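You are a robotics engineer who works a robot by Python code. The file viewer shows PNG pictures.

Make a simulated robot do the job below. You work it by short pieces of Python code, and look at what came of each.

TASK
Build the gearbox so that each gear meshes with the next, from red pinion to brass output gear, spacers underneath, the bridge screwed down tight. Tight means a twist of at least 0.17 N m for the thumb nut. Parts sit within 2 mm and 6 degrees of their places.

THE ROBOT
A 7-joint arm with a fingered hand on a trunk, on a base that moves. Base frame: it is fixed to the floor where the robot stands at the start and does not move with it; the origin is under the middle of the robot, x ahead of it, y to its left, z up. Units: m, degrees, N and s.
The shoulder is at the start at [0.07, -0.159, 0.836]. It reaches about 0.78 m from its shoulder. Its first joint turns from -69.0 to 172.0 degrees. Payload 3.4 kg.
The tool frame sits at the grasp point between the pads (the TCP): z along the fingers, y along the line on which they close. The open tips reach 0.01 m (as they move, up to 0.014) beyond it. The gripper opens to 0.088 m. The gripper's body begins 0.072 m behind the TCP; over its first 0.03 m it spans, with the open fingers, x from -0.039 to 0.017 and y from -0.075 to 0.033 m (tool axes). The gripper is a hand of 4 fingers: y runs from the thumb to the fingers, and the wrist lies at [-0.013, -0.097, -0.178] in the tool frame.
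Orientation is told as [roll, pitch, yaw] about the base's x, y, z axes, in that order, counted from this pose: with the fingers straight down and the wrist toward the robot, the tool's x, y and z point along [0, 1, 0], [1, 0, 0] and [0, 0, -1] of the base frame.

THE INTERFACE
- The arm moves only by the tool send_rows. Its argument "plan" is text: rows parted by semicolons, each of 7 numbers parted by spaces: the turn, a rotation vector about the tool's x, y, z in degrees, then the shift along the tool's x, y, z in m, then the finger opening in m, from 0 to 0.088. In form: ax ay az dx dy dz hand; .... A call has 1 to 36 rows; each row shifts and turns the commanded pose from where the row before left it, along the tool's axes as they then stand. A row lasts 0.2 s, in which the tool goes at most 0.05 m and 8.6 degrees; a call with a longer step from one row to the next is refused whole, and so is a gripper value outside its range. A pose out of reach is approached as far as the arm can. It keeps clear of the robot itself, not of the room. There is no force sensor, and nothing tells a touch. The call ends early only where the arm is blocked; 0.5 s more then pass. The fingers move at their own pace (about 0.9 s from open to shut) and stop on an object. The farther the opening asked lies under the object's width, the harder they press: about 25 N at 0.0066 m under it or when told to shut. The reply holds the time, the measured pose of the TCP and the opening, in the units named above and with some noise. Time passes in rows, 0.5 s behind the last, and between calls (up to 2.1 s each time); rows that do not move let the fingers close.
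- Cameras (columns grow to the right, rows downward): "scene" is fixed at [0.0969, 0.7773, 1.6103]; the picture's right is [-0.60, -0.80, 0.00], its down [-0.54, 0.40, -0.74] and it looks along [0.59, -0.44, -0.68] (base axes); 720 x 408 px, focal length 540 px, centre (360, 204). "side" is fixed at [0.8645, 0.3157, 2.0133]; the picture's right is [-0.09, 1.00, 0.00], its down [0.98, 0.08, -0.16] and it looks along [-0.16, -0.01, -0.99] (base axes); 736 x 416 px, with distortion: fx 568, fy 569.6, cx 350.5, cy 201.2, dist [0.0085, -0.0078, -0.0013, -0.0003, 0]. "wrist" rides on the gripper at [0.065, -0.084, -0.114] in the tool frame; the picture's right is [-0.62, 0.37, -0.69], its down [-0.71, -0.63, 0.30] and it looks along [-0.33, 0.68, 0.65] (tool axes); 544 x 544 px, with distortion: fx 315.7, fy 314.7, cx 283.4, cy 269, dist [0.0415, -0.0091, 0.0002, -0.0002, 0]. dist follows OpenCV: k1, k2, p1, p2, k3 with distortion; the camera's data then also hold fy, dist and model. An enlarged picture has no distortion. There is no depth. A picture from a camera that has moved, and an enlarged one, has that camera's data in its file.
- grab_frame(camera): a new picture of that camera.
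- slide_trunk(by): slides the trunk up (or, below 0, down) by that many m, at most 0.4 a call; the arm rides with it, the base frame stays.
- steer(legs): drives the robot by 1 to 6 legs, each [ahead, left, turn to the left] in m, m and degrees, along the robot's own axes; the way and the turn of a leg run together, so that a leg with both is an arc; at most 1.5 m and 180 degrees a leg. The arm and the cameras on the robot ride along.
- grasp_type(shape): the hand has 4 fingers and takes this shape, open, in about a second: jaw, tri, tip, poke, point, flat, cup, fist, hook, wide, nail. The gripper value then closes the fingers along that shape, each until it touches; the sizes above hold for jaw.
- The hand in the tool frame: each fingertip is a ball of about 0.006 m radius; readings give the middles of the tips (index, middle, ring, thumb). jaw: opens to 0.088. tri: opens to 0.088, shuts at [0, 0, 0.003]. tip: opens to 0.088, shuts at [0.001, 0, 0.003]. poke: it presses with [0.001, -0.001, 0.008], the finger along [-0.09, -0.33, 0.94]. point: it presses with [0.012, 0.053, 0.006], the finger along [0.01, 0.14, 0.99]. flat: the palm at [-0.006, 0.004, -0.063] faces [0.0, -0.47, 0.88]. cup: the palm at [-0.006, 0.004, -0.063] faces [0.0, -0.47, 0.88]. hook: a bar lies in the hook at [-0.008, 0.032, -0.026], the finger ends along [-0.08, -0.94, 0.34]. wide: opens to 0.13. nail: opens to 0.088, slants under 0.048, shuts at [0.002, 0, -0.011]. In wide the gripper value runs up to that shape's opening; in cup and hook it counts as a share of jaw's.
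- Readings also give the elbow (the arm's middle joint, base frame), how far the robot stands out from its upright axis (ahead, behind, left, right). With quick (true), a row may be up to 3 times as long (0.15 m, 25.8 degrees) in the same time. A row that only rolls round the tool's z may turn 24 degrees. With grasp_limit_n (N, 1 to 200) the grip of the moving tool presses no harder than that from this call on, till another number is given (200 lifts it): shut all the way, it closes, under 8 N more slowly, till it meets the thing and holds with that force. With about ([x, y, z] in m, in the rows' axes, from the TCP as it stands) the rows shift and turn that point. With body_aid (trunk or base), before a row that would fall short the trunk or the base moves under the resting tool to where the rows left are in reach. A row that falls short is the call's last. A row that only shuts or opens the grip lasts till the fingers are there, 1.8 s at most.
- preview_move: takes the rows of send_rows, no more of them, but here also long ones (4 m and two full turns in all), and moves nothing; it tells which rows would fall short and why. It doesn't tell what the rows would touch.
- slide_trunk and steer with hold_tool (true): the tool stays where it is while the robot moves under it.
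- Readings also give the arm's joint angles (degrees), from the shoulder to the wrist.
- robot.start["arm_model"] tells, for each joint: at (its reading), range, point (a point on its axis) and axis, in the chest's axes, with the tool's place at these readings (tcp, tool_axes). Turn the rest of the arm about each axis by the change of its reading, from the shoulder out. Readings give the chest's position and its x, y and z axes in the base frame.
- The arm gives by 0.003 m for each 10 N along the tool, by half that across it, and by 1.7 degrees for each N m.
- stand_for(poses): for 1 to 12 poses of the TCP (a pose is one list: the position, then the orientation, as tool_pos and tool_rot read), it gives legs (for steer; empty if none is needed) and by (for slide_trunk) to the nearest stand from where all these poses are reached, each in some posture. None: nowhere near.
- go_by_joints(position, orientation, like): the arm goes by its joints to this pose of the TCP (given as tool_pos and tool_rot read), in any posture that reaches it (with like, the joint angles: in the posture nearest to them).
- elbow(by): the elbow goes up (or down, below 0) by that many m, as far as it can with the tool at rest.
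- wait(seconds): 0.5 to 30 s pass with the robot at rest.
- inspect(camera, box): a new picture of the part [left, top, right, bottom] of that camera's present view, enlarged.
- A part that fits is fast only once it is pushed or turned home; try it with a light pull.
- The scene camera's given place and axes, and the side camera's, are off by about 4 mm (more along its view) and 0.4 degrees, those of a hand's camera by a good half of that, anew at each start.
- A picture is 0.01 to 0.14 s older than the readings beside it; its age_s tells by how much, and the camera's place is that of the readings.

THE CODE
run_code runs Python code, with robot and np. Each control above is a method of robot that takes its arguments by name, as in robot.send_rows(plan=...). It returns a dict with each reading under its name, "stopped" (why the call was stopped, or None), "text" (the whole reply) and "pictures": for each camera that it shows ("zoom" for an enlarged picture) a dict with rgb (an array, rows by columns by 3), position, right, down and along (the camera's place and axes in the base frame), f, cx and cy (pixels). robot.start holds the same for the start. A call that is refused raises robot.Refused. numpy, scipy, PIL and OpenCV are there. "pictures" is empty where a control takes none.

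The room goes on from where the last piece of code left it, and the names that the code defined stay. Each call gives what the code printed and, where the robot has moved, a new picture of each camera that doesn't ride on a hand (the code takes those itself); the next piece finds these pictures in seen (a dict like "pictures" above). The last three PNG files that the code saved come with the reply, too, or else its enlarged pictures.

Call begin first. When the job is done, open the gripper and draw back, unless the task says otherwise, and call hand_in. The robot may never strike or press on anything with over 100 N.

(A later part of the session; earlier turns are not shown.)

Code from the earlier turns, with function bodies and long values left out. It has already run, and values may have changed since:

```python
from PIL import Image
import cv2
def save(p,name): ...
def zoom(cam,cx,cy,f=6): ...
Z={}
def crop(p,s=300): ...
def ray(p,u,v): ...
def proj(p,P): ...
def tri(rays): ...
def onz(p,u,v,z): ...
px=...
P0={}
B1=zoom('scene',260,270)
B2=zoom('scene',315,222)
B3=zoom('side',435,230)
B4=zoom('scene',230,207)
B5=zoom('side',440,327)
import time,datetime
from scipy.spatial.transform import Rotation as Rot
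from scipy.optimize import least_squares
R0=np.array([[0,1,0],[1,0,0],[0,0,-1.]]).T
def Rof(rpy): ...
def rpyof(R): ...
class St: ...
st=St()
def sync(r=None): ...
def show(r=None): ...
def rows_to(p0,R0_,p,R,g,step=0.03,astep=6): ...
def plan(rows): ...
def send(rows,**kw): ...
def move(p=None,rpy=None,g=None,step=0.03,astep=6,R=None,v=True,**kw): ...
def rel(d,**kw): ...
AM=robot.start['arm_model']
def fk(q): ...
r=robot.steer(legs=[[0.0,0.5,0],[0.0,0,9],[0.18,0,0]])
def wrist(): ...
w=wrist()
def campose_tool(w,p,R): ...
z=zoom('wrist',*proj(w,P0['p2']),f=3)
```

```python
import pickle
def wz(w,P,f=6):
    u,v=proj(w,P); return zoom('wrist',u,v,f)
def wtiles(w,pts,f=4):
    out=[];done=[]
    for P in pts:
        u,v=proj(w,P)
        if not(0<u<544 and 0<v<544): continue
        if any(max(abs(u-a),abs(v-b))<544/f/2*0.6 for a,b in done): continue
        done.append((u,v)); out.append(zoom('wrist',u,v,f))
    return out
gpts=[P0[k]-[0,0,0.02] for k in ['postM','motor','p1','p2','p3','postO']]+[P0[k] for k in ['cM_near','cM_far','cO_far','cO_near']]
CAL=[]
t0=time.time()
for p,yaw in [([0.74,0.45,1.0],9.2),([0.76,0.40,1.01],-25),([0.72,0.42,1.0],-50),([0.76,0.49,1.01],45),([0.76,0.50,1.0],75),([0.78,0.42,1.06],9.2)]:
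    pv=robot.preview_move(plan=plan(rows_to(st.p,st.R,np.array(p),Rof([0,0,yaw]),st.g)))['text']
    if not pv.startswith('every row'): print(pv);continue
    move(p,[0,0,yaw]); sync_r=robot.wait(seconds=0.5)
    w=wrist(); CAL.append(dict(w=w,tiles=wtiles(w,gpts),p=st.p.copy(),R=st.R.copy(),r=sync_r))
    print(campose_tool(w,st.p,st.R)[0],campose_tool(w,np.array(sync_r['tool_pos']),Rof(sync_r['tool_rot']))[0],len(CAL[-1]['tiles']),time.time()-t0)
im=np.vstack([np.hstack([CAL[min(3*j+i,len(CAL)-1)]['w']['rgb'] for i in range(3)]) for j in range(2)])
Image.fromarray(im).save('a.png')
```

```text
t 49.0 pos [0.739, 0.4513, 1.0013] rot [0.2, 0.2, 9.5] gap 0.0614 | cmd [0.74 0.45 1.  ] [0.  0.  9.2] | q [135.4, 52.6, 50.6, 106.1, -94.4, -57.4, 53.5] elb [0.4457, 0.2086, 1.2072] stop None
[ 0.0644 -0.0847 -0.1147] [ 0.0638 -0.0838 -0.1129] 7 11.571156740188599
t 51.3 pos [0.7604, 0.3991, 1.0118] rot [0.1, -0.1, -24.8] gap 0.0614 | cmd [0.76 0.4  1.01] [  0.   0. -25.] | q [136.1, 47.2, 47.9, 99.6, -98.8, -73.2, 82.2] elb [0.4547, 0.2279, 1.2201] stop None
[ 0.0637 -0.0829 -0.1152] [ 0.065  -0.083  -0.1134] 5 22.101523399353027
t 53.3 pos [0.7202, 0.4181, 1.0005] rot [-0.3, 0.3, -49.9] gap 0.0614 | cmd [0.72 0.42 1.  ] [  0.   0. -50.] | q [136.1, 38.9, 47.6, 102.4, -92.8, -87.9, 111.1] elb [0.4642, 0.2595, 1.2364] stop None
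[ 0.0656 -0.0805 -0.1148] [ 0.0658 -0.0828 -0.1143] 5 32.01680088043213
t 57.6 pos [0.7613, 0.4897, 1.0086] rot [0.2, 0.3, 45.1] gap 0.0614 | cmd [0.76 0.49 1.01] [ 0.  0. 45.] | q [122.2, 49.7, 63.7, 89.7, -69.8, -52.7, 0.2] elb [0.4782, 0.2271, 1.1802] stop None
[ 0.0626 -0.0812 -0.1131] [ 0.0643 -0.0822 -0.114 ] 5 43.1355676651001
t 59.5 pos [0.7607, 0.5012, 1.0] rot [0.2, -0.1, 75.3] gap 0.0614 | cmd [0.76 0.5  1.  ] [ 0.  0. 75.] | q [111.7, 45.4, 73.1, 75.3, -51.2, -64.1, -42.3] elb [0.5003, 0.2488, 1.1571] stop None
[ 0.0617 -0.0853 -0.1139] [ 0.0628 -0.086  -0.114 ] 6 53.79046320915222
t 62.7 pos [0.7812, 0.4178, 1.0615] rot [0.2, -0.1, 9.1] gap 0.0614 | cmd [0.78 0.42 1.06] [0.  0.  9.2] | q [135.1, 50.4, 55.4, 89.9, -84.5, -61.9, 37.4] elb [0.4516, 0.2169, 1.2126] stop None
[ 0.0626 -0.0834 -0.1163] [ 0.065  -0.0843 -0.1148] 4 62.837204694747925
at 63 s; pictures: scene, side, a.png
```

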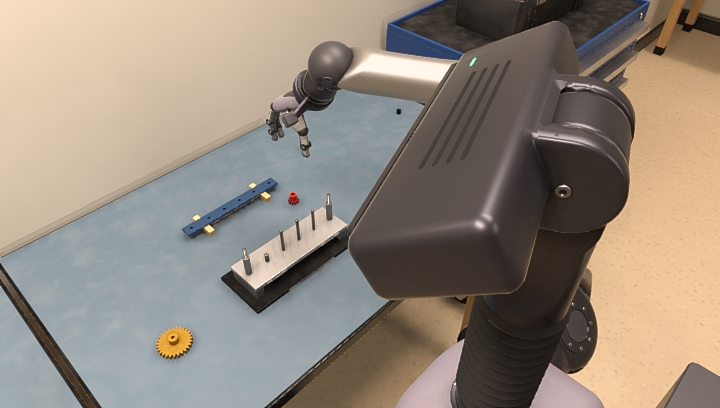

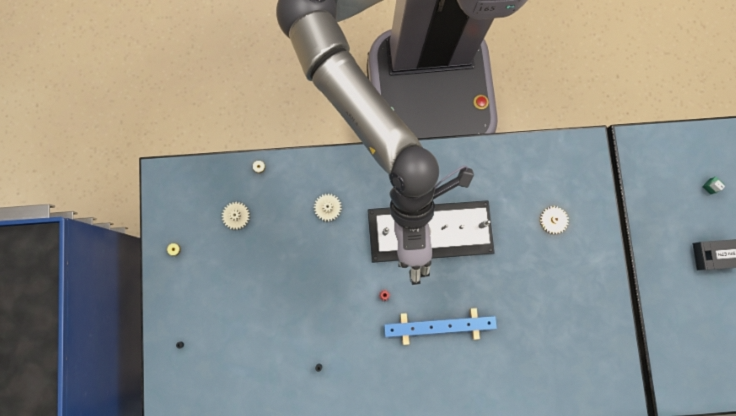

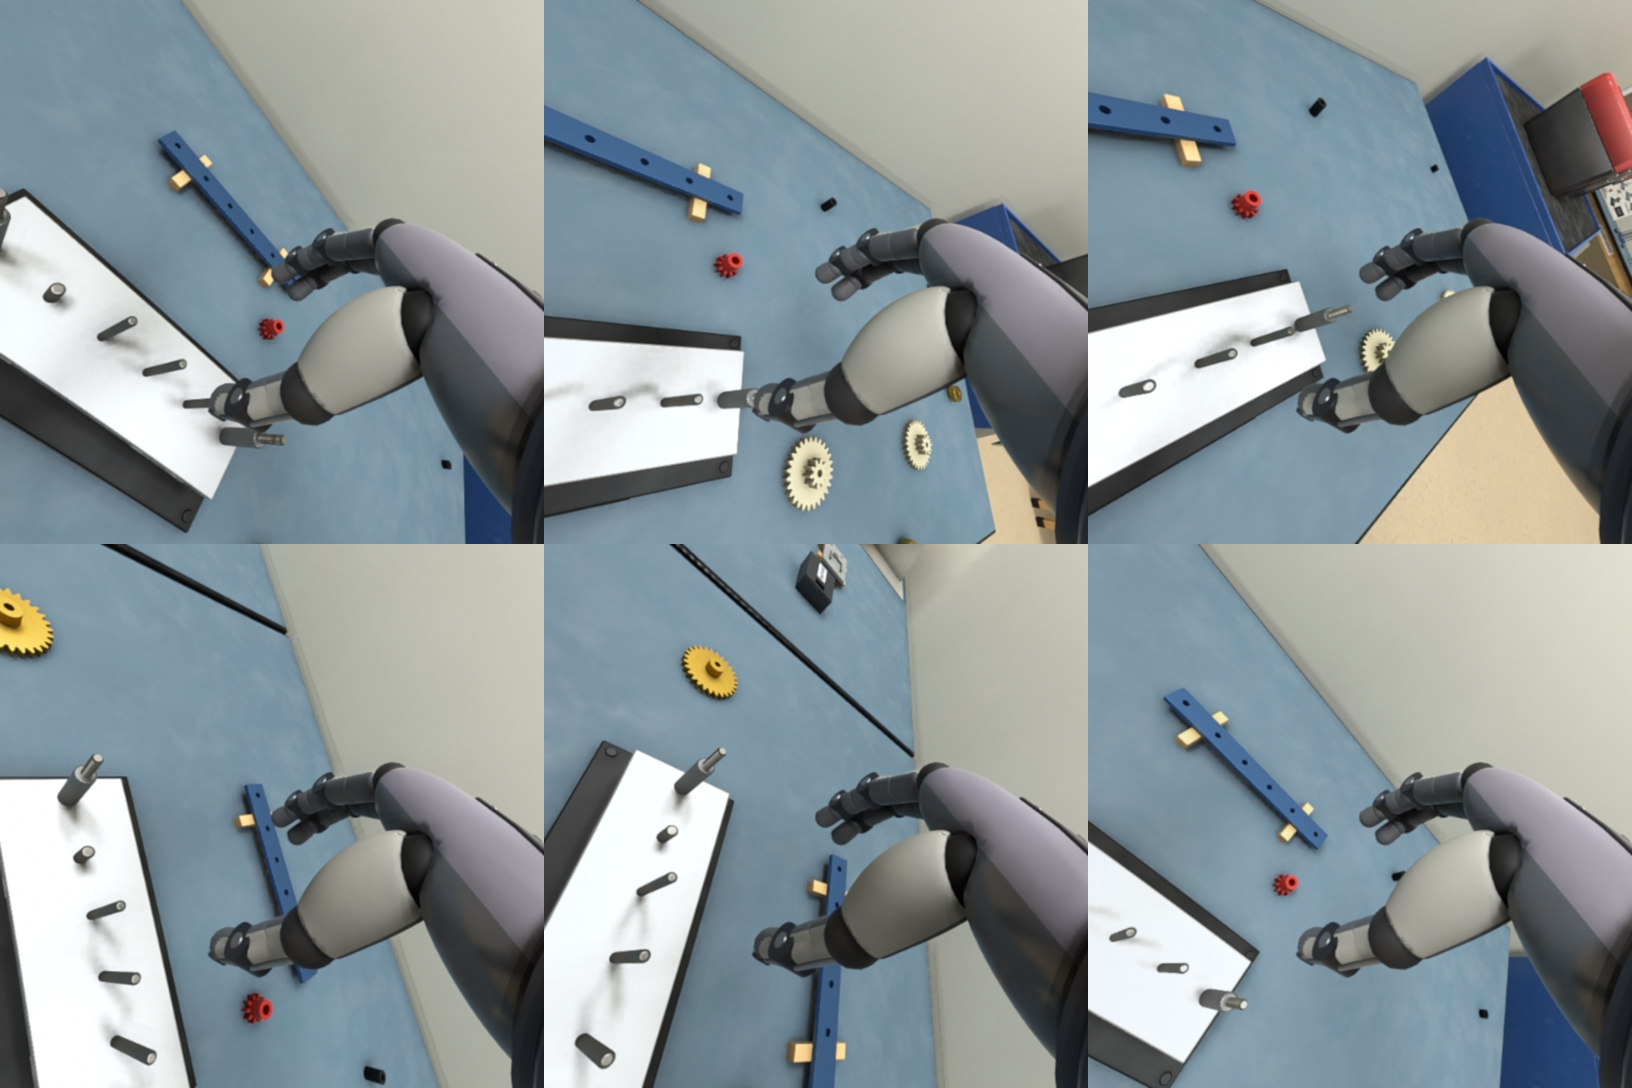

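```python
from scipy.ndimage import map_coordinates, gaussian_filter
def orth(M):
    U,_,Vt=np.linalg.svd(M);return U@Vt
class View:
    def __init__(s,pics):
        s.pics=[]
        for p in pics:
            rgb=np.asarray(p['rgb']);f=p['f']
            if p.get('dist') is not None:
                K=np.array([[p['f'],0,p['cx']-.5],[0,p['fy'],p['cy']-.5],[0,0,1]]);K2=K.copy();K2[1,1]=f
                rgb=cv2.undistort(rgb,K,np.array(p['dist'],float),None,K2)
            s.pics.append(dict(rgb=rgb,g=np.stack([gaussian_filter(rgb[...,c].astype(np.float32),0.8) for c in range(3)]),f=f,cx=p['cx'],cy=p['cy']))
        s.pics.sort(key=lambda p:-p['f'])
        p=pics[0];s.C0=np.array(p['position'],float);s.R0=orth(np.array([p['right'],p['down'],p['along']]).T)
        s.C=s.C0.copy();s.R=s.R0.copy()
def nproj(X,C,R):
    c=(X-C)@R; return c[:,:2]/c[:,2:3],c[:,2]
def measure(V,X,T,C,R,rng,pol=None,thr=3.0,minf=0):
    # returns idx, q(normalised), n, weight
    x,d=nproj(X,C,R);x2,_=nproj(X+T*1e-4,C,R);t=x2-x;t/=np.linalg.norm(t,axis=1,keepdims=True)+1e-15
    n=np.stack([-t[:,1],t[:,0]],1)
    todo=(d>0.02);I=[];Q=[];N=[];Wt=[]
    for p in V.pics:
        if p['f']<minf: continue
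        H,Wd=p['g'].shape[1:];uv=x*p['f']+[p['cx']-.5,p['cy']-.5]
        rp=np.maximum(rng/d*p['f'],1.5)
        ok=todo&(uv[:,0]>rp+3)&(uv[:,0]<Wd-4-rp)&(uv[:,1]>rp+3)&(uv[:,1]<H-4-rp)
        ii=np.where(ok)[0];todo&=~ok
        if not len(ii): continue
        m=int(np.ceil(rp[ii].max()))+2;s=np.arange(-m,m+.01,0.5)
        prof=0
        for a in (-1.5,0,1.5):
            pts=uv[ii,None,:]+s[None,:,None]*n[ii,None,:]+a*t[ii,None,:]
            prof=prof+np.stack([map_coordinates(p['g'][c],[pts[...,1],pts[...,0]],order=1,mode='nearest') for c in range(3)])/3
        gr=np.zeros_like(prof);gr[...,2:-2]=(prof[...,4:]-prof[...,:-4])/2
        mag=np.sqrt((gr**2).mean(0))
        if pol is not None:
            sg=pol[ii,None]*gr.mean(0);mag=np.where((pol[ii,None]!=0)&(sg<0),0,mag)
        pk=np.zeros_like(mag,bool);pk[:,1:-1]=(mag[:,1:-1]>=mag[:,:-2])&(mag[:,1:-1]>mag[:,2:])
        sc=np.where(pk&(np.abs(s)[None]<=rp[ii,None])&(mag>thr),np.sqrt(mag)*np.exp(-0.7*(s[None]/rp[ii,None])**2),0)
        k=sc.argmax(1);good=sc.max(1)>0;ar=np.arange(len(ii));k=np.clip(k,1,len(s)-2)
        a,b,c=mag[ar,k-1],mag[ar,k],mag[ar,k+1];off=s[k]+0.5*np.clip(0.5*(a-c)/(a-2*b+c-1e-9),-1,1)
        I+=list(ii[good]);Q+=list((x[ii]+n[ii]*(off/p['f'])[:,None])[good]);N+=list(n[ii][good])
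        Wt+=list((1/np.sqrt((0.5/p['f'])**2+(0.00005/d[ii])**2))[good])
    return np.array(I,int),np.array(Q).reshape(-1,2),np.array(N).reshape(-1,2),np.array(Wt)
def resid(X,C,R,m):
    I,Q,N,Wt=m;x,d=nproj(X[I],C,R);return ((x-Q)*N).sum(1)*Wt
def seg(a,b,n):
    a=np.array(a,float);b=np.array(b,float);s=np.linspace(0,1,n+2)[1:-1,None];return a+(b-a)*s,np.tile((b-a)/np.linalg.norm(b-a),(n,1))
def arc(c,r,a0=0,a1=360,n=24):
    a=np.radians(a0+(a1-a0)*(np.arange(n)+.5)/n);z=np.zeros(n)
    return np.array(c)+r*np.stack([np.cos(a),np.sin(a),z],1),np.stack([-np.sin(a),np.cos(a),z],1)
def azim(c,C): return np.degrees(np.arctan2(C[1]-c[1],C[0]-c[0]))
def sil(c,r,z0,z1,C,n=8):
    az=np.radians(azim(c,C));D=np.hypot(C[0]-c[0],C[1]-c[1]);h=np.arccos(min(r/D,0.999));o=[]
    for sg in (1,-1):
        p=np.array([c[0]+r*np.cos(az+sg*h),c[1]+r*np.sin(az+sg*h)])
        o.append(seg([*p,z0],[*p,z1],n) if sg<0 else seg([*p,z1],[*p,z0],n))
    return cat(o)
def cat(o): return np.vstack([a[0] for a in o]),np.vstack([a[1] for a in o])
def Rz(a): return Rot.from_euler('z',a,degrees=True).as_matrix()
def rv(v): return Rot.from_rotvec(v,degrees=True).as_matrix()
def draw(V,X,C,R,k=0,m=None,scale=1):
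    p=V.pics[k];im=cv2.resize(p['rgb'],None,fx=scale,fy=scale,interpolation=cv2.INTER_CUBIC).copy();x,d=nproj(X,C,R);uv=(x*p['f']+[p['cx'],p['cy']])*scale-.5
    if m is not None:
        for u,v in (m[1]*p['f']+[p['cx'],p['cy']])*scale-.5:
            if abs(u)<5000 and abs(v)<5000: cv2.circle(im,(int(u*16),int(v*16)),20,(255,0,255),-1,cv2.LINE_AA,4)
    for u,v in uv:
        if abs(u)<5000 and abs(v)<5000: cv2.circle(im,(int(u*16),int(v*16)),16,(0,255,0),-1,cv2.LINE_AA,4)
    return im
def sheet(ims,name,nc=3):
    h=max(i.shape[0] for i in ims);w=max(i.shape[1] for i in ims);nr=-(-len(ims)//nc);o=np.zeros((nr*h,min(nc,len(ims))*w,3),np.uint8)
    for k,i in enumerate(ims): o[k//nc*h:k//nc*h+i.shape[0],k%nc*w:k%nc*w+i.shape[1]]=i
    Image.fromarray(o).save(name)
GD=dict(W=71.0,L=219.0,s=37.0,sp=96.0,rp=3.0,hp=52.0,rm=4.0,hm=19.0,rP=6.0,hP=45.0,rs=3.0,hs=65.0,rt=2.0)
def gmodel(D,C,parts=('plate','p1','p2','p3','motor','postM','postO')):
    d={k:v/1000 for k,v in D.items()};o=[];w,l=d['W']/2,d['L']/2
    if 'plate' in parts: o+=[seg([w,-l,0],[w,l,0],50),seg([w,l,0],[-w,l,0],20),seg([-w,l,0],[-w,-l,0],50),seg([-w,-l,0],[w,-l,0],20)]
    for k,y,r,h in [('motor',1.5*d['s'],d['rm'],d['hm']),('p1',.5*d['s'],d['rp'],d['hp']),('p2',-.5*d['s'],d['rp'],d['hp']),('p3',-1.5*d['s'],d['rp'],d['hp']),('postM',d['sp'],d['rP'],d['hP']),('postO',-d['sp'],d['rP'],d['hP'])]:
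        if k not in parts: continue
        c=[0,y,0];az=azim(c,C)
        o+=[sil(c,r,0.001,h-0.002,C,12 if h>0.03 else 6),arc(c,r,az-70,az+70,7)]
        if k[:4]=='post': o+=[sil(c,d['rs'],h+0.006,d['hs']-0.002,C,5),arc([0,y,d['hs']],d['rt'],n=10)]
        else: o+=[arc([0,y,h],d['rt']+r-d['rp'],n=10)]
    return cat(o)
G0=np.array([*((P0['p1']+P0['p2'])/2)[:2],0.8784]);Gyaw=9.0
VW=[View(c['tiles']+[c['w']]) for c in CAL];VS=View([B1,B2]);VT=View([B3])
def pnp(V,modelf,ranges=(0.003,0.002,0.001,0.0005,0.0003),sp=0.003,sr=0.5,C=None,R=None,v=False):
    # camera pose in the model's frame
    C0,R0_=C.copy(),R.copy();x=np.zeros(6)
    for rg in ranges:
        Cc,Rc=C0+x[:3]/1000,rv(x[3:])@R0_
        X,T=modelf(Cc);m=measure(V,X,T,Cc,Rc,rg)
        fs=max(1,rg/0.0003)
        def f(x):
            e=resid(X,C0+x[:3]/1000,rv(x[3:])@R0_,m)/fs
            return np.r_[np.sign(e)*np.sqrt(np.log1p(e*e)),x[:3]/1000/sp,x[3:]/sr]
        x=least_squares(f,x).x
    e=resid(X,C0+x[:3]/1000,rv(x[3:])@R0_,m)
    if v: print('pnp',x.round(2),len(e),'inl',(abs(e)<2).sum(),'med',np.median(abs(e)).round(2))
    return C0+x[:3]/1000,rv(x[3:])@R0_,m
ims=[]
for V in VW+[VS,VT]:
    V.Cg,V.Rg,m=pnp(V,lambda C:gmodel(GD,C),C=Rz(Gyaw).T@(V.C0-G0),R=Rz(Gyaw).T@V.R0,v=True,ranges=(0.004,0.003,0.002,0.001,0.0007))
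    ims.append(draw(V,gmodel(GD,V.Cg)[0],V.Cg,V.Rg,-1,m))
sheet(ims[:6],'a.png');sheet(ims[6:],'b.png',1)
```

```text
pnp [  2.65   0.14 -10.23   0.03   0.48  -0.18] 302 inl 240 med 0.87
pnp [  1.58  -0.12 -10.14   0.09   0.06  -0.07] 181 inl 157 med 0.39
pnp [  0.59  -0.65 -10.04   0.31   0.07  -0.16] 256 inl 225 med 0.41
pnp [  0.23  -0.41 -10.83   0.04   0.36  -0.04] 295 inl 262 med 0.62
pnp [ -0.62   1.29 -11.17  -0.05   0.26  -0.19] 290 inl 234 med 0.75
pnp [ 1.88 -1.23 -9.85  0.32  0.27 -0.07] 200 inl 178 med 0.89
pnp [ 8.23 -2.96 -1.38 -0.1   0.46  0.2 ] 379 inl 329 med 0.69
pnp [ -1.22   0.71 -10.03   0.01   0.03  -0.02] 385 inl 368 med 0.52
at 63 s; pictures: a.png, b.png
```

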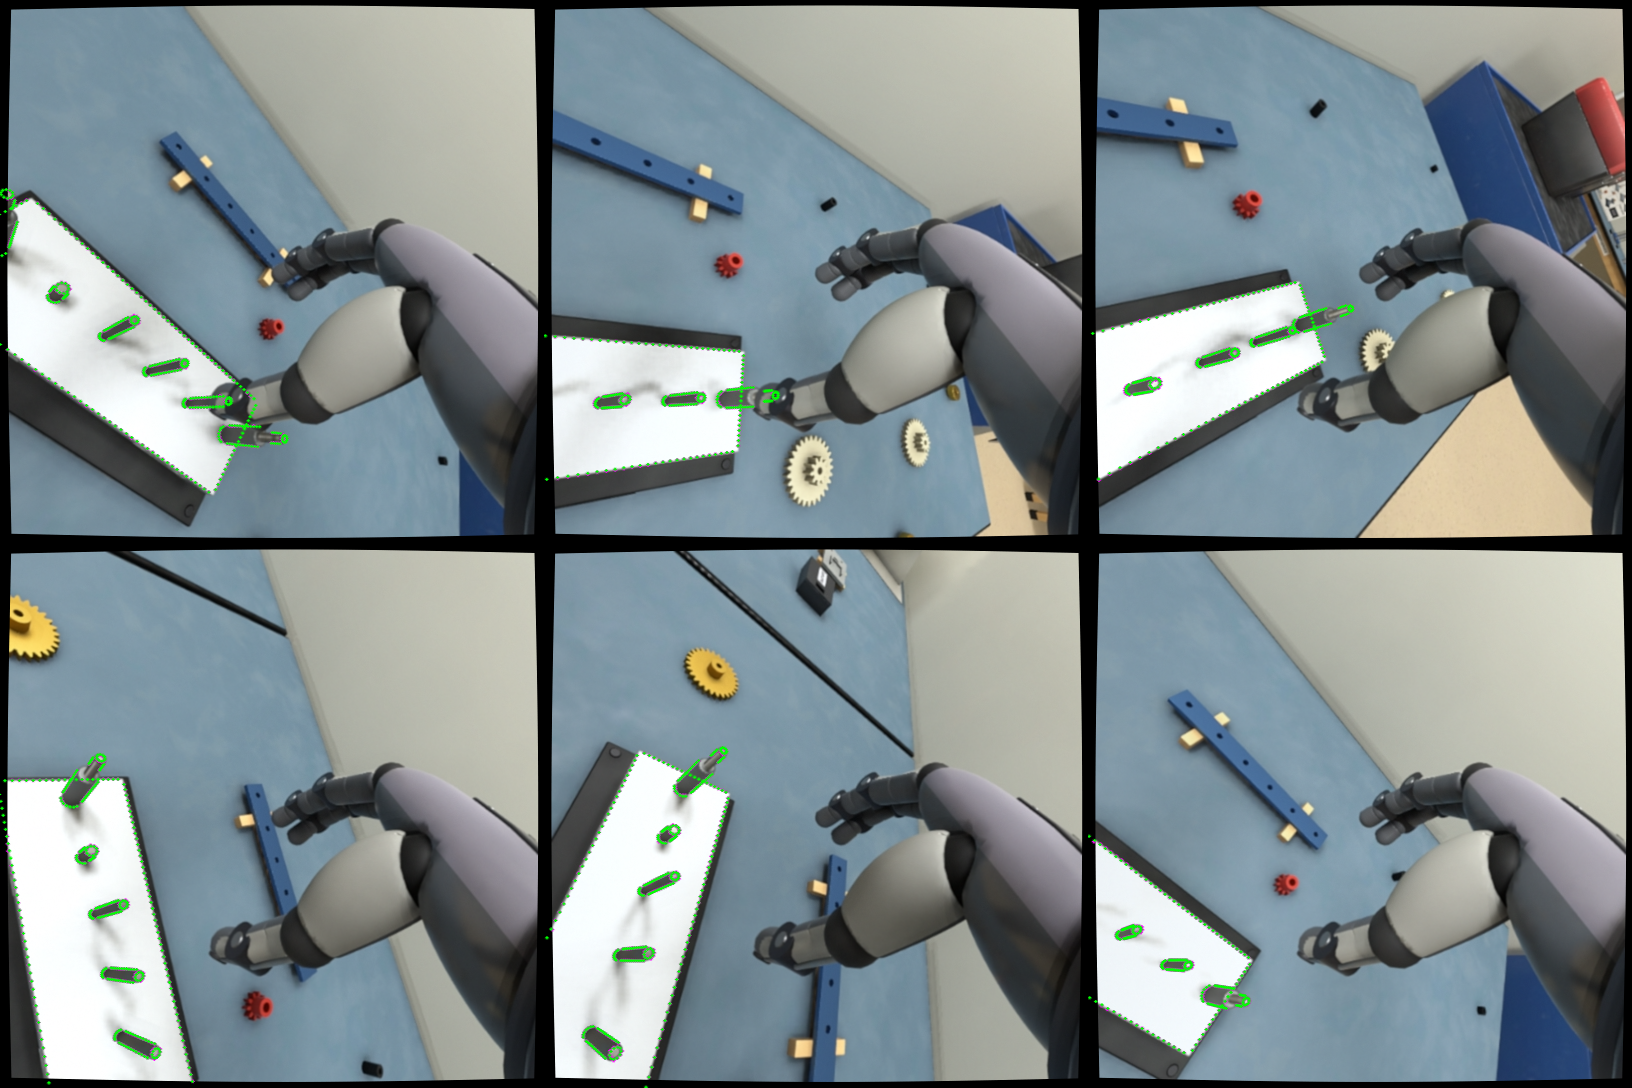

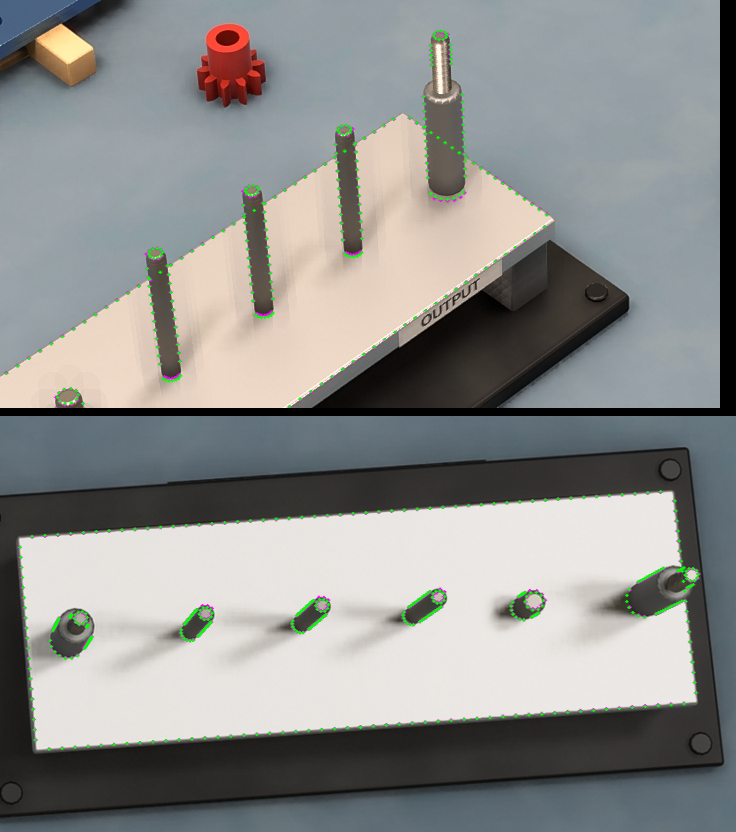

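```python
def gmodel(D,C,parts=('plate','p1','p2','p3','motor','postM','postO')):
    d={k:v/1000 for k,v in D.items()};o=[];w,l=d['W']/2,d['L']/2
    if 'plate' in parts: o+=[seg([w,-l,0],[w,l,0],50),seg([w,l,0],[-w,l,0],20),seg([-w,l,0],[-w,-l,0],50),seg([-w,-l,0],[w,-l,0],20)]
    for k,y,r,h in [('motor',1.5*d['s'],d['rm'],d['hm']),('p1',.5*d['s'],d['rp'],d['hp']),('p2',-.5*d['s'],d['rp'],d['hp']),('p3',-1.5*d['s'],d['rp'],d['hp']),('postM',d['sp'],d['rP'],d['hP']),('postO',-d['sp'],d['rP'],d['hP'])]:
        if k not in parts: continue
        c=[0,y,0];az=azim(c,C)
        o+=[sil(c,r,0.002,h-0.002,C,12 if h>0.03 else 6)]
        if k[:4]=='post': o+=[sil(c,d['rs'],h+0.006,d['hs']-0.002,C,5),arc([0,y,d['hs']],d['rt2'],n=10)]
        else: o+=[arc([0,y,h],d['rt']+r-d['rp'],n=10),arc(c,r,az-70,az+70,7)]
    return cat(o)
GD['rt2']=2.0
keys=[k for k in GD if k not in('s','hP')]
ALL=VW+[VS,VT]
for rg in (0.0008,0.0005,0.0004,0.0003):
    ms=[measure(V,*gmodel(GD,V.Cg),V.Cg,V.Rg,rg,minf=600) for V in ALL]
    def unpack(x):
        D=dict(GD);D.update({k:GD[k]+x[i] for i,k in enumerate(keys)});n=len(keys)
        return D,[(V.Cg+x[n+6*i:n+6*i+3]/1000,rv(x[n+6*i+3:n+6*i+6])@V.Rg) for i,V in enumerate(ALL)]
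    def f(x):
        D,ps=unpack(x);e=np.concatenate([resid(gmodel(D,C_)[0],C_,R_,m) for (C_,R_),m in zip(ps,ms)])
        return np.r_[np.sign(e)*np.sqrt(np.log1p(e*e)),x*0.05]
    sol=least_squares(f,np.zeros(len(keys)+6*len(ALL)),max_nfev=15)
    GD,ps=unpack(sol.x)
    for V,(C_,R_) in zip(ALL,ps): V.Cg,V.Rg=C_,R_
    print({k:round(float(v),2) for k,v in GD.items()},np.median(abs(sol.fun)))
# gearbox pose in the world + wrist mount offset from the readings
def f(x,mode):
    G=G0+x[:3]/1000;Rg=rv(x[3:6])@Rz(Gyaw);e=[]
    for V,c in zip(VW,CAL):
        Cw=G+Rg@V.Cg;Rw=Rg@V.Rg
        if mode=='cam': Cr,Rr=V.C0,V.R0
        else:
            p,R=(c['p'],c['R']) if mode=='cmd' else (np.array(c['r']['tool_pos']),Rof(c['r']['tool_rot']))
            Cr=p+R@MT0;Rr=R@MR0
        e+=list((Cw-(Cr+Rr@x[6:9]/1000))*1000/0.8)+list(Rot.from_matrix((Rr@rv(x[9:12])).T@Rw).as_rotvec(degrees=True)/0.15)
    return np.r_[e,x[6:9]/2.5,x[9:12]/0.3,x[3:5]/0.05]
MT0=np.array([0.065,-0.084,-0.114]);MR0=orth(np.array([[-0.62,0.369,-0.692],[-0.714,-0.63,0.305],[-0.324,0.683,0.655]]).T)
for mode in ['cmd','tool','cam']:
    s=least_squares(f,np.zeros(12),args=(mode,));print(mode,s.x.round(2),s.cost);print((s.fun[:36].reshape(6,6)*([.8]*3+[.15]*3)).round(2))
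```

```text
{'W': 70.77, 'L': 218.8, 's': 37.0, 'sp': 95.95, 'rp': 2.96, 'hp': 51.49, 'rm': 3.95, 'hm': 18.77, 'rP': 5.92, 'hP': 45.0, 'rs': 2.94, 'hs': 64.08, 'rt': 2.09, 'rt2': 1.96} 0.36568717298382486
{'W': 70.74, 'L': 218.77, 's': 37.0, 'sp': 95.95, 'rp': 2.96, 'hp': 51.63, 'rm': 3.94, 'hm': 18.81, 'rP': 5.92, 'hP': 45.0, 'rs': 2.94, 'hs': 64.04, 'rt': 2.09, 'rt2': 1.98} 0.37128183706740914
{'W': 70.74, 'L': 218.78, 's': 37.0, 'sp': 95.95, 'rp': 2.96, 'hp': 51.71, 'rm': 3.95, 'hm': 18.83, 'rP': 5.92, 'hP': 45.0, 'rs': 2.95, 'hs': 64.1, 'rt': 2.07, 'rt2': 1.98} 0.34908793531437243
{'W': 70.74, 'L': 218.77, 's': 37.0, 'sp': 95.95, 'rp': 2.95, 'hp': 51.79, 'rm': 3.95, 'hm': 18.84, 'rP': 5.92, 'hP': 45.0, 'rs': 2.94, 'hs': 64.1, 'rt': 2.05, 'rt2': 1.97} 0.3318736255247475
cmd [-1.47  1.75 10.33 -0.02 -0.06  0.19  0.48 -0.76  0.86  0.05 -0.33 -0.14] 27.724584152904818
[[-1.41  1.52 -0.03  0.02 -0.08 -0.13]
 [-0.26 -0.77  1.1   0.09 -0.15  0.07]
 [ 0.49  0.34 -0.08 -0.19  0.35 -0.28]
 [ 1.11  0.81 -1.95 -0.11 -0.21  0.1 ]
 [-0.4  -0.35 -1.16  0.13  0.07  0.01]
 [ 0.47 -1.55  2.13  0.08 -0.05  0.2 ]]
tool [-1.54  1.49 11.    0.    0.    0.15 -0.2  -0.91  0.27 -0.06 -0.24 -0.04] 11.910069398128538
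[[ 0.45  0.14 -1.01 -0.14  0.08 -0.11]
 [ 0.63 -0.86  0.06 -0.11 -0.22  0.  ]
 [-0.75  1.01  0.19  0.14  0.19  0.11]
 [ 0.3   0.86 -0.3  -0.04 -0.04  0.05]
 [-0.69 -0.74 -0.31 -0.03  0.08 -0.06]
 [ 0.05 -0.4   1.36  0.17 -0.15 -0.  ]]
cam [ 0.07  0.76 10.85 -0.01 -0.02  0.1   0.08 -1.27  0.85 -0.11 -0.23  0.01] 12.773876563509182
[[ 0.86  0.72 -0.04 -0.19  0.06 -0.13]
 [ 0.61 -0.66  0.55  0.04 -0.18  0.02]
 [-1.01  1.39 -0.23  0.04  0.15  0.01]
 [-0.53 -0.99 -0.37  0.07 -0.05  0.  ]
 [-1.04  0.47 -0.4  -0.01  0.13  0.02]
 [ 1.13 -0.92  0.49  0.02 -0.17  0.08]]
at 63 s; pictures: none, as the robot has not moved
```

```python
G=G0+np.array([-0.8,1.1,10.9])/1000;Gyaw=9.13;RG=Rz(Gyaw)
dMT=np.array([0,-1.1,0.55])/1000;dMR=rv([-0.09,-0.23,0])
MT=MT0+MR0@dMT;MR=MR0@dMR
GD['hp']=51.9
def toG(C,R): return RG.T@(C-G),RG.T@R
def fromG(C,R): return G+RG@C,RG@R
pairs={k:((Z[k][0],a[0]+210,a[1]+54),(Z[k][1],b[0]+218,b[1]+58)) for k,(a,b) in px.items()}
a=[(128,330),(233.5,268.5),(326.5,214.5),(416,162),(502.5,112),(593.5,59)]
b=[(662,183.5),(539.5,192.5),(427.5,201),(315.5,209),(203,217),(80.5,226)]
for i in range(6): pairs[f'h{i}']=((B4,*a[i]),(B5,*b[i]))
ms=[measure(V,*gmodel(GD,V.Cg),V.Cg,V.Rg,0.0005) for V in (VS,VT)]
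def cams(x): return [(V.C0+x[6*i:6*i+3]/1000,rv(x[6*i+3:6*i+6])@V.R0) for i,V in enumerate((VS,VT))]
def rayc(cr,p,u,v):
    d=cr[1]@np.array([(u-p['cx'])/p['f'],(v-p['cy'])/p['f'],1]);return cr[0],d/np.linalg.norm(d)
def f(x,ret=False):
    cs=cams(x);e=[]
    for c,m in zip(cs,ms):
        Cg,Rg=toG(*c);r_=resid(gmodel(GD,Cg)[0],Cg,Rg,m);e+=list(0.4*np.sign(r_)*np.sqrt(np.log1p(r_**2)))
    P={}
    for k,(a,b) in pairs.items():
        X,er=tri([rayc(cs[0],*a),rayc(cs[1],*b)]);P[k]=X
        o1,d1=rayc(cs[0],*a);o2,d2=rayc(cs[1],*b);n=np.cross(d1,d2);e.append((o1-o2)@n/np.linalg.norm(n)/0.0003)
    e+=[(P['gA'][2]-P['gB'][2])/0.0004,(P['n1'][2]-P['n2'][2])/0.0004]+[(P[f'h{i}'][2]-P['h0'][2])/0.0005 for i in range(1,6)]
    if ret: return P
    return np.r_[e,x[:3]/5,x[3:6]/0.4,x[6:9]/5,x[9:]/0.4]
s=least_squares(f,np.zeros(12));print(s.x.round(2),s.fun[-35:].round(1))
FIX=dict(zip(('scene','side'),cams(s.x)));P1=f(s.x,True)
for k,v in P1.items(): print(k,v)
def fview(cam,pics):
    V=View(pics);V.C,V.R=FIX[cam];return V
def wview(pics):
    V=View(pics);V.C=V.C0+V.R0@dMT;V.R=V.R0@dMR;return V
def fit(views,modelf,x0,sig,ranges=(0.0015,0.001,0.0006,0.0004),v=True,thr=3.0):
    # modelf(x,C) -> X,T in the frame of views' C,R ; sig: prior widths
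    x0=np.array(x0,float);x=x0.copy();sig=np.array(sig,float)
    for rg in ranges:
        ms=[measure(V,*modelf(x,V.C),V.C,V.R,rg,thr=thr) for V in views];fs=max(1,rg/0.0004)
        def f(y):
            e=np.concatenate([resid(modelf(x0+y*sig,V.C)[0],V.C,V.R,m) for V,m in zip(views,ms)])/fs
            return np.r_[np.sign(e)*np.sqrt(np.log1p(e*e)),y]
        so=least_squares(f,(x-x0)/sig,max_nfev=25,diff_step=None);x=x0+so.x*sig
    e=so.fun[:-len(x)]
    try: sd=np.sqrt(np.diag(np.linalg.inv(so.jac.T@so.jac)))*sig
    except: sd=None
    if v: print('fit',x.round(2),'sd',sd.round(2),'n',len(e),'inl',(abs(e)<1.27).sum())
    return x,ms
def tube(x,C):  # x,y,ztop,r,h,rb (mm)
    X,Y,Zt,r,h,rb=np.array(x)/1000;az=azim([X,Y],C)
    return cat([arc([X,Y,Zt],r,n=36),arc([X,Y,Zt],rb,n=20),sil([X,Y],r,Zt-h+0.0005,Zt-0.0005,C,6),arc([X,Y,Zt-h],r,az-70,az+70,12)])
ims=[];PART={}
for k,r,h,rb in [('s1',6.5,22,3.2),('s2',6.5,11,3.2),('n1',12,10,3.2),('n2',12,10,3.2),('pinion',7.5,15,4.1),('brass',9,14,3.2)]:
    vs=[fview('scene',[Z[k][0]]),fview('side',[Z[k][1]])]
    print(k,end=' ');x,ms=fit(vs,tube,[*P1[k]*1000,r,h,rb],[2,2,2,1,3,.5]);PART[k]=x
    for V,m in zip(vs,ms):
        im=draw(V,tube(x,V.C)[0],V.C,V.R,scale=2);h_,w_=im.shape[:2];ims.append(im[h_//2-150:h_//2+150,w_//2-150:w_//2+150])
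sheet(ims,'a.png',4)
```

```text
[ 5.63 -0.48  6.02 -0.25  0.22  0.25 -0.66 -2.33 -2.85  0.24  0.12  0.05] [-0.2 -0.1  0.4 -0.5  0.8  0.6 -0.3 -0.2 -0.4  0.  -0.1  0.  -0.3 -0.2  0.2  0.2  0.9  0.5 -0.  -0.2  0.2 -0.1 -0.1  1.1 -0.1  1.2 -0.6  0.6  0.6 -0.1 -0.5
 -0.6  0.6  0.3  0.1]
brass [0.6761 0.721  0.8702]
pinion [0.8572 0.3857 0.8723]
gA [0.6904 0.2563 0.8703]
gB [0.7242 0.0703 0.87  ]
n1 [0.619  0.1065 0.8653]
n2 [ 0.8036 -0.045   0.865 ]
s1 [1.0075 0.2684 0.8705]
s2 [ 0.9889 -0.0088  0.86  ]
h0 [0.8932 0.595  0.8678]
h1 [0.8996 0.555  0.8678]
h2 [0.9055 0.5185 0.8677]
h3 [0.9113 0.482  0.8679]
h4 [0.9171 0.4455 0.8677]
h5 [0.9234 0.4057 0.8677]
s1 fit [1007.55  268.5   870.37    6.41   20.77    3.  ] sd [0.03 0.03 0.06 0.02 0.1  0.04] n 159 inl 158
s2 fit [989.08  -8.78 859.79   6.43  10.24   3.01] sd [0.03 0.04 0.06 0.02 0.1  0.04] n 148 inl 147
n1 fit [619.13 106.59 864.96  11.84  10.11   3.48] sd [0.03 0.04 0.08 0.03 0.13 0.05] n 152 inl 127
n2 fit [803.81 -44.93 864.75  11.82  10.23   3.46] sd [0.03 0.04 0.08 0.03 0.13 0.05] n 154 inl 126
pinion fit [857.31 385.86 871.75   7.47  12.87   4.04] sd [0.03 0.03 0.05 0.02 0.13 0.03] n 151 inl 142
brass fit [676.19 721.04 869.85   7.99  14.89   2.99] sd [0.03 0.02 0.05 0.02 0.2  0.03] n 117 inl 115
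at 63 s; pictures: a.png
```

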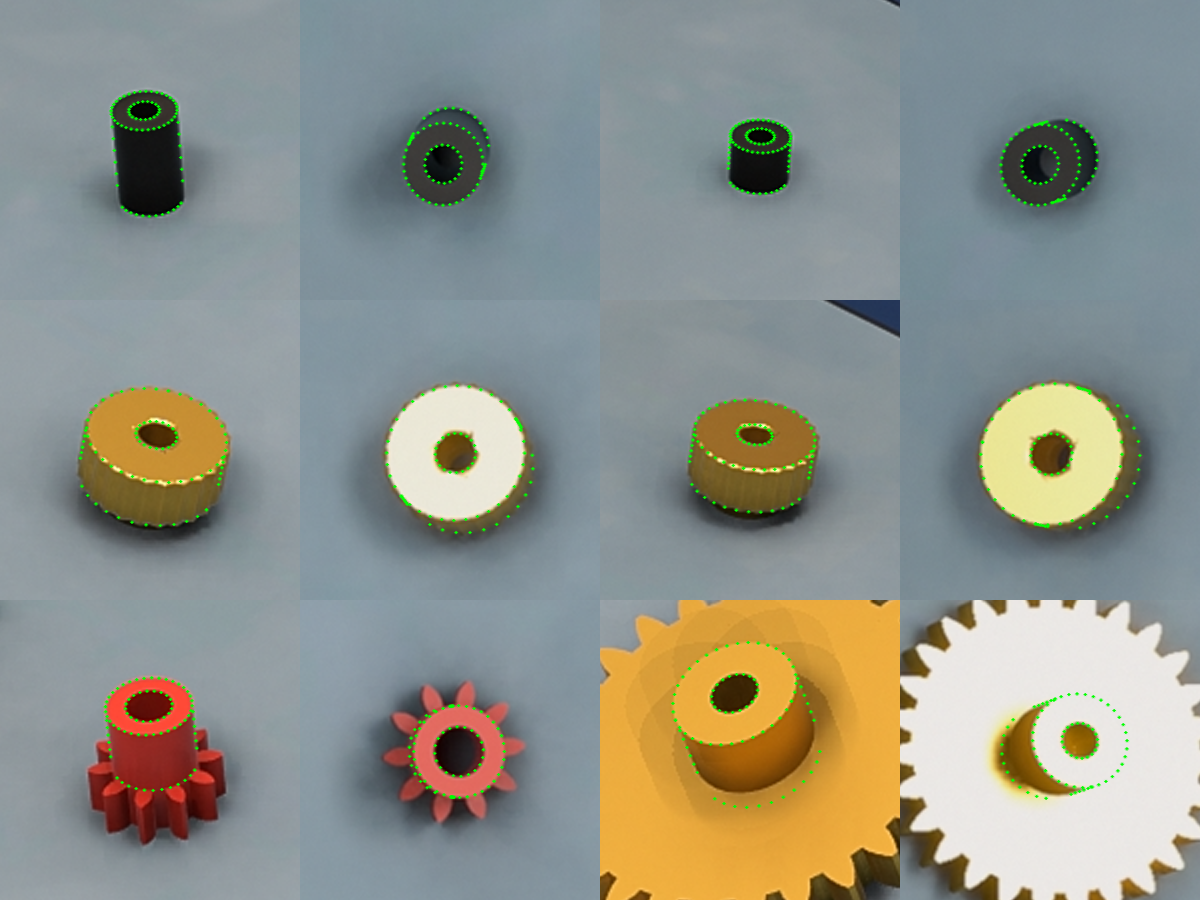

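```python
TZ=0.8495
def safe_move(p,rpy,**kw):
    pv=robot.preview_move(plan=plan(rows_to(st.p,st.R,np.array(p,float),Rof(rpy),st.g,0.05,8)[:36]))['text']
    if not pv.startswith('every row'): print(pv);raise RuntimeError('reach')
    return move(p,rpy,**kw)
pin0=PART['pinion'][:3]/1000
safe_move([pin0[0],pin0[1],0.97],[0,0,9.13],g=0.04)
move([pin0[0],pin0[1],0.897],step=0.02);robot.wait(seconds=0.5)
w=wrist();z=wz(w,pin0-[0,0,0.008]);save(w,'a.png');save(z,'b.png')
```

```text
t 64.7 pos [0.8571, 0.384, 0.9675] rot [0.2, 0.1, 9.2] gap 0.0399 | cmd [0.8573 0.3859 0.97  ] [0.  0.  9.1] | q [117.9, 45.4, 54.6, 71.0, -81.9, -48.6, 25.4] elb [0.4956, 0.2442, 1.1716] stop None
t 66.1 pos [0.8584, 0.3828, 0.896] rot [0.1, 0.0, 9.2] gap 0.04 | cmd [0.8573 0.3859 0.897 ] [0.  0.  9.1] | q [111.2, 45.3, 51.9, 72.1, -86.4, -40.0, 29.8] elb [0.5032, 0.244, 1.1464] stop None
at 67 s; pictures: scene, side, a.png, b.png
```

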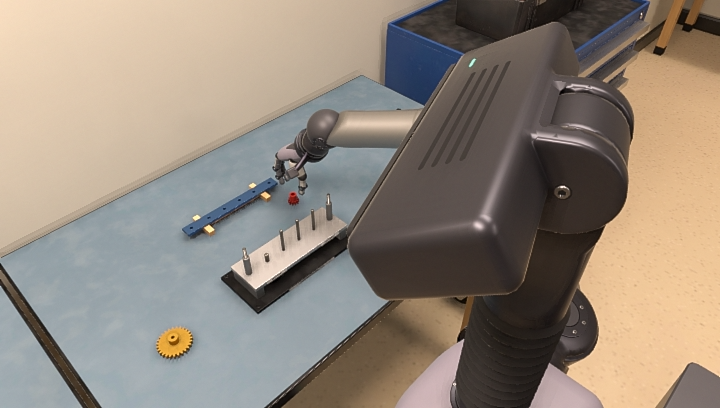

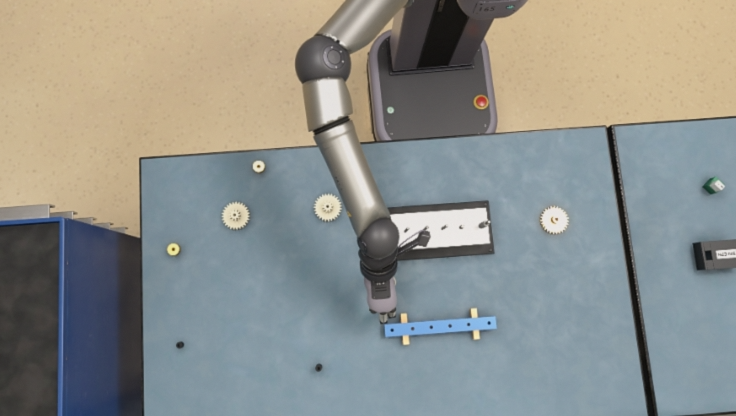

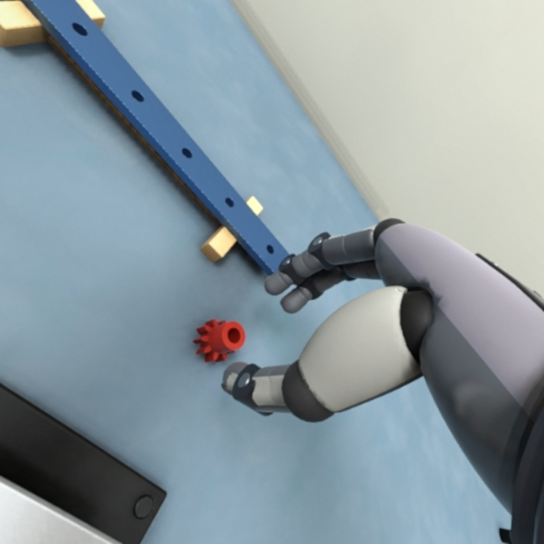

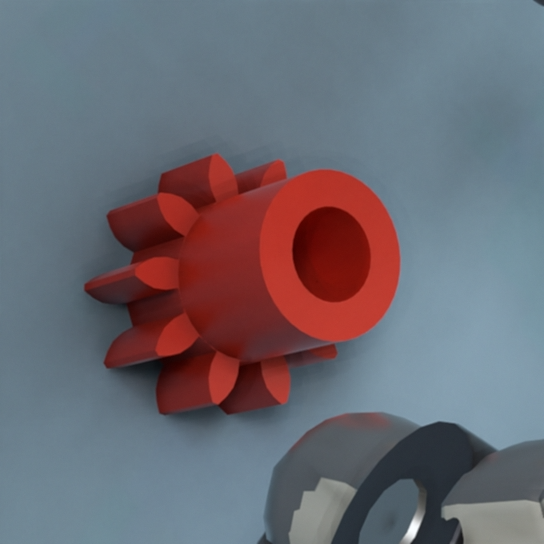

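```python
def teeth(N,z,ra,b,al,r0,nf=3):
    m=2.0;rp=N*m/2;rb=rp*np.cos(np.radians(al));inv=lambda a:np.tan(a)-a
    def psi(r): return (np.pi*m/4-b/2)/rp+inv(np.radians(al))-inv(np.arccos(np.minimum(rb/r,1)))
    r=np.linspace(r0,ra-0.3,nf);X=[];T=[]
    k=np.arange(N)[:,None]*2*np.pi/N
    for sg in (1,-1):
        a=k+sg*psi(r)[None];a2=k+sg*psi(r+.05)[None]
        p=np.stack([r*np.cos(a),r*np.sin(a),0*a+z],-1).reshape(-1,3);p2=np.stack([(r+.05)*np.cos(a2),(r+.05)*np.sin(a2),0*a+z],-1).reshape(-1,3)
        X.append(p);t=p2-p;T.append(t/np.linalg.norm(t,axis=1,keepdims=True))
    k=k[:,0];X.append(np.stack([ra*np.cos(k),ra*np.sin(k),0*k+z],1));T.append(np.stack([-np.sin(k),np.cos(k),0*k],1))
    return np.vstack(X)/1000,np.vstack(T)
def occl(X,C,r,z0,z1):
    zs=np.linspace(z0,z1,14);s=(zs[None]-X[:,2:3])/(C[2]-X[:,2:3])
    P=X[:,None,:2]+s[...,None]*(C[:2]-X[:,:2])[:,None,:]
    return ((np.linalg.norm(P,axis=2)<r)&(s>1e-4)).any(1)
DIM={'pinion':dict(h=22.0,r=7.5,rb=4.1,t=9.0,ra=12.0,b=0.5,al=20.0),
     's1':dict(h=20.8,r=6.47,rb=3.1),'s2':dict(h=10.4,r=6.47,rb=3.1),
     'brass':dict(h=20.4,r=8.0,rb=3.1,t=8.0,ra=29.0,b=0.5,al=20.0),
     'g':dict(h=20.4,rb=3.1,t=8.0,ra=29.0,b=0.5,al=20.0,ra2=12.0,ph2=0.0,b2=0.5),
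     'n':dict(h=15.3,r=11.85,rb=3.4,t=10.1)}
def local(kind,d,C):
    az=azim([0,0],C);o=[];vis=[]
    def add(a,v=None): o.append(a);vis.append(np.ones(len(a[0]),bool) if v is None else v)
    h=d['h']/1000;add(arc([0,0,h],d['rb']/1000,n=24))
    if kind in('s1','s2','pinion','brass','n'):
        r=d['r']/1000;zb={'pinion':d.get('t',0),'brass':d.get('t',0),'n':d['h']-d.get('t',0)}.get(kind,0)/1000
        add(arc([0,0,h],r,n=48));add(sil([0,0],r,zb+.0005,h-.0005,C,10));add(arc([0,0,zb],r,az-75,az+75,16))
    if kind=='pinion':
        a=teeth(10,d['t'],d['ra'],d['b'],d['al'],9.0,4);add(a,~occl(a[0],C,0.008,0.0095,h))
        a=teeth(10,0,d['ra'],d['b'],d['al'],10.5,2);add(a,(a[0][:,:2]@C[:2]/np.linalg.norm(C[:2]))>0.005)
    if kind in('brass','g'):
        a=teeth(27,d['t'],d['ra'],d['b'],d['al'],26.0,3);add(a,~occl(a[0],C,0.0085 if kind=='brass' else 0.0125,d['t']/1000+.0005,h))
        a=teeth(27,0,d['ra'],d['b'],d['al'],28.0,1);add(a,(a[0][:,:2]@C[:2]/np.linalg.norm(C[:2]))>0.015)
    if kind=='g':
        a=teeth(10,d['h'],d['ra2'],d['b2'],d['al'],9.0,4);Q=Rz(d['ph2']);add((a[0]@Q.T,a[1]@Q.T))
    X,T=cat(o);return X,T,np.concatenate(vis)
def ppose(x): return np.array(x[:3])/1000, rv([x[3],x[4],0])@Rz(x[5])
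def pmodel(kind,free=()):
    def mf(x,C):
        d=dict(DIM[kind]);d.update({k:x[6+i] for i,k in enumerate(free)})
        p,R=ppose(x);X,T,vis=local(kind,d,R.T@(C-p));return p+X@R.T,T@R.T,vis
    return mf
def meas(V,mod,rg,thr=3.0):
    X,T=mod[:2];vis=mod[2] if len(mod)>2 else np.ones(len(X),bool);ii=np.where(vis)[0]
    I,Q,N,Wt=measure(V,X[ii],T[ii],V.C,V.R,rg,thr=thr,minf=getattr(V,'minf',0));return ii[I],Q,N,Wt
def fit(views,modelf,x0,sig,ranges=(0.0015,0.001,0.0006,0.0004,0.00025),v=True,thr=2.0,xs=None):
    x0=np.array(x0,float);x=x0.copy() if xs is None else np.array(xs,float);sig=np.array(sig,float)
    for rg in ranges:
        ms=[meas(V,modelf(x,V.C),rg,thr) for V in views];fs=max(1,rg/0.0003)
        def f(y):
            e=np.concatenate([resid(modelf(x0+y*sig,V.C)[0],V.C,V.R,m) for V,m in zip(views,ms)])/fs
            return np.r_[np.sign(e)*np.sqrt(np.log1p(e*e)),y]
        def jac(y):
            f0=f(y);return np.stack([(f(y+1e-3*np.eye(len(y))[i])-f0)/1e-3 for i in range(len(y))],1)
        so=least_squares(f,(x-x0)/sig,jac=jac,max_nfev=20);x=x0+so.x*sig
    e=so.fun[:-len(x)];sd=np.sqrt(np.diag(np.linalg.inv(so.jac.T@so.jac)))*sig
    if v: print('fit',x.round(2),'sd',sd.round(2),'n',len(e),'inl',(abs(e)<1.27).sum())
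    return x,ms
def score(views,modelf,x,cap=0.0004):
    # mean edge strength on the model's contour
    s=0
    for V in views:
        mod=modelf(x,V.C);X,T=mod[0],mod[1]
        if len(mod)>2: X,T=X[mod[2]],T[mod[2]]
        a,d=nproj(X,V.C,V.R);b,_=nproj(X+1e-4*T,V.C,V.R);t=b-a;t/=np.linalg.norm(t,axis=1,keepdims=True)+1e-15;n=np.stack([-t[:,1],t[:,0]],1)
        p=V.pics[0];uv=a*p['f']+[p['cx']-.5,p['cy']-.5];k=np.maximum(cap/d*p['f'],1)[:,None]
        g=[np.stack([map_coordinates(p['g'][c],(uv+sg*k*n).T[::-1],order=1,mode='nearest') for c in range(3)]) for sg in (1,-1)]
        s+=np.sqrt(np.sqrt(((g[0]-g[1])**2).mean(0))).mean()
    return s
def search(views,modelf,x,idx,vals):
    best=None
    import itertools
    for c in itertools.product(*vals):
        y=np.array(x,float);y[list(idx)]+=c;s=score(views,modelf,y)
        if best is None or s>best[0]: best=(s,y)
    return best[1]
def vdraw(V,mod,k=0,scale=1):
    X=mod[0] if len(mod)<3 else mod[0][mod[2]]
    return draw(V,X,V.C,V.R,k,None,scale)
V=wview([z]);mf=pmodel('pinion')
x=np.array([pin0[0]*1000,pin0[1]*1000,TZ*1000,0,0,0])
g_=np.arange(-3,3.1,.6)
x=search([V],pmodel('pinion'),x,(0,1),(g_,g_));x=search([V],mf,x,(5,),(np.arange(0,36,2),))
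fr=('h','rb','t','ra','b','al')
x,ms=fit([V],pmodel('pinion',fr),np.r_[x,[DIM['pinion'][k] for k in fr]],[3,3,3,.2,.2,5,1,.3,1,.5,.5,3])
sheet([vdraw(V,pmodel('pinion',fr)(x,V.C),scale=2)],'a.png')
def tool_of(V):
    R=V.R@MR.T;return V.C-R@MT,R
tp,tR=tool_of(V);print('tool by cam',tp,rpyof(tR),'part in tool',tR.T@(x[:3]/1000-tp))
```

```text
fit [858.25 386.67 849.98   0.09   0.09  28.15  21.82   4.17   8.87  11.81   0.48  24.25] sd [0.14 0.08 0.24 0.09 0.12 0.08 0.09 0.02 0.06 0.03 0.02 0.51] n 189 inl 183
tool by cam [0.8599 0.3839 0.8962] [ 0.0264 -0.0992  9.2055] part in tool [ 0.003  -0.0013  0.0462]
at 67 s; pictures: a.png
```

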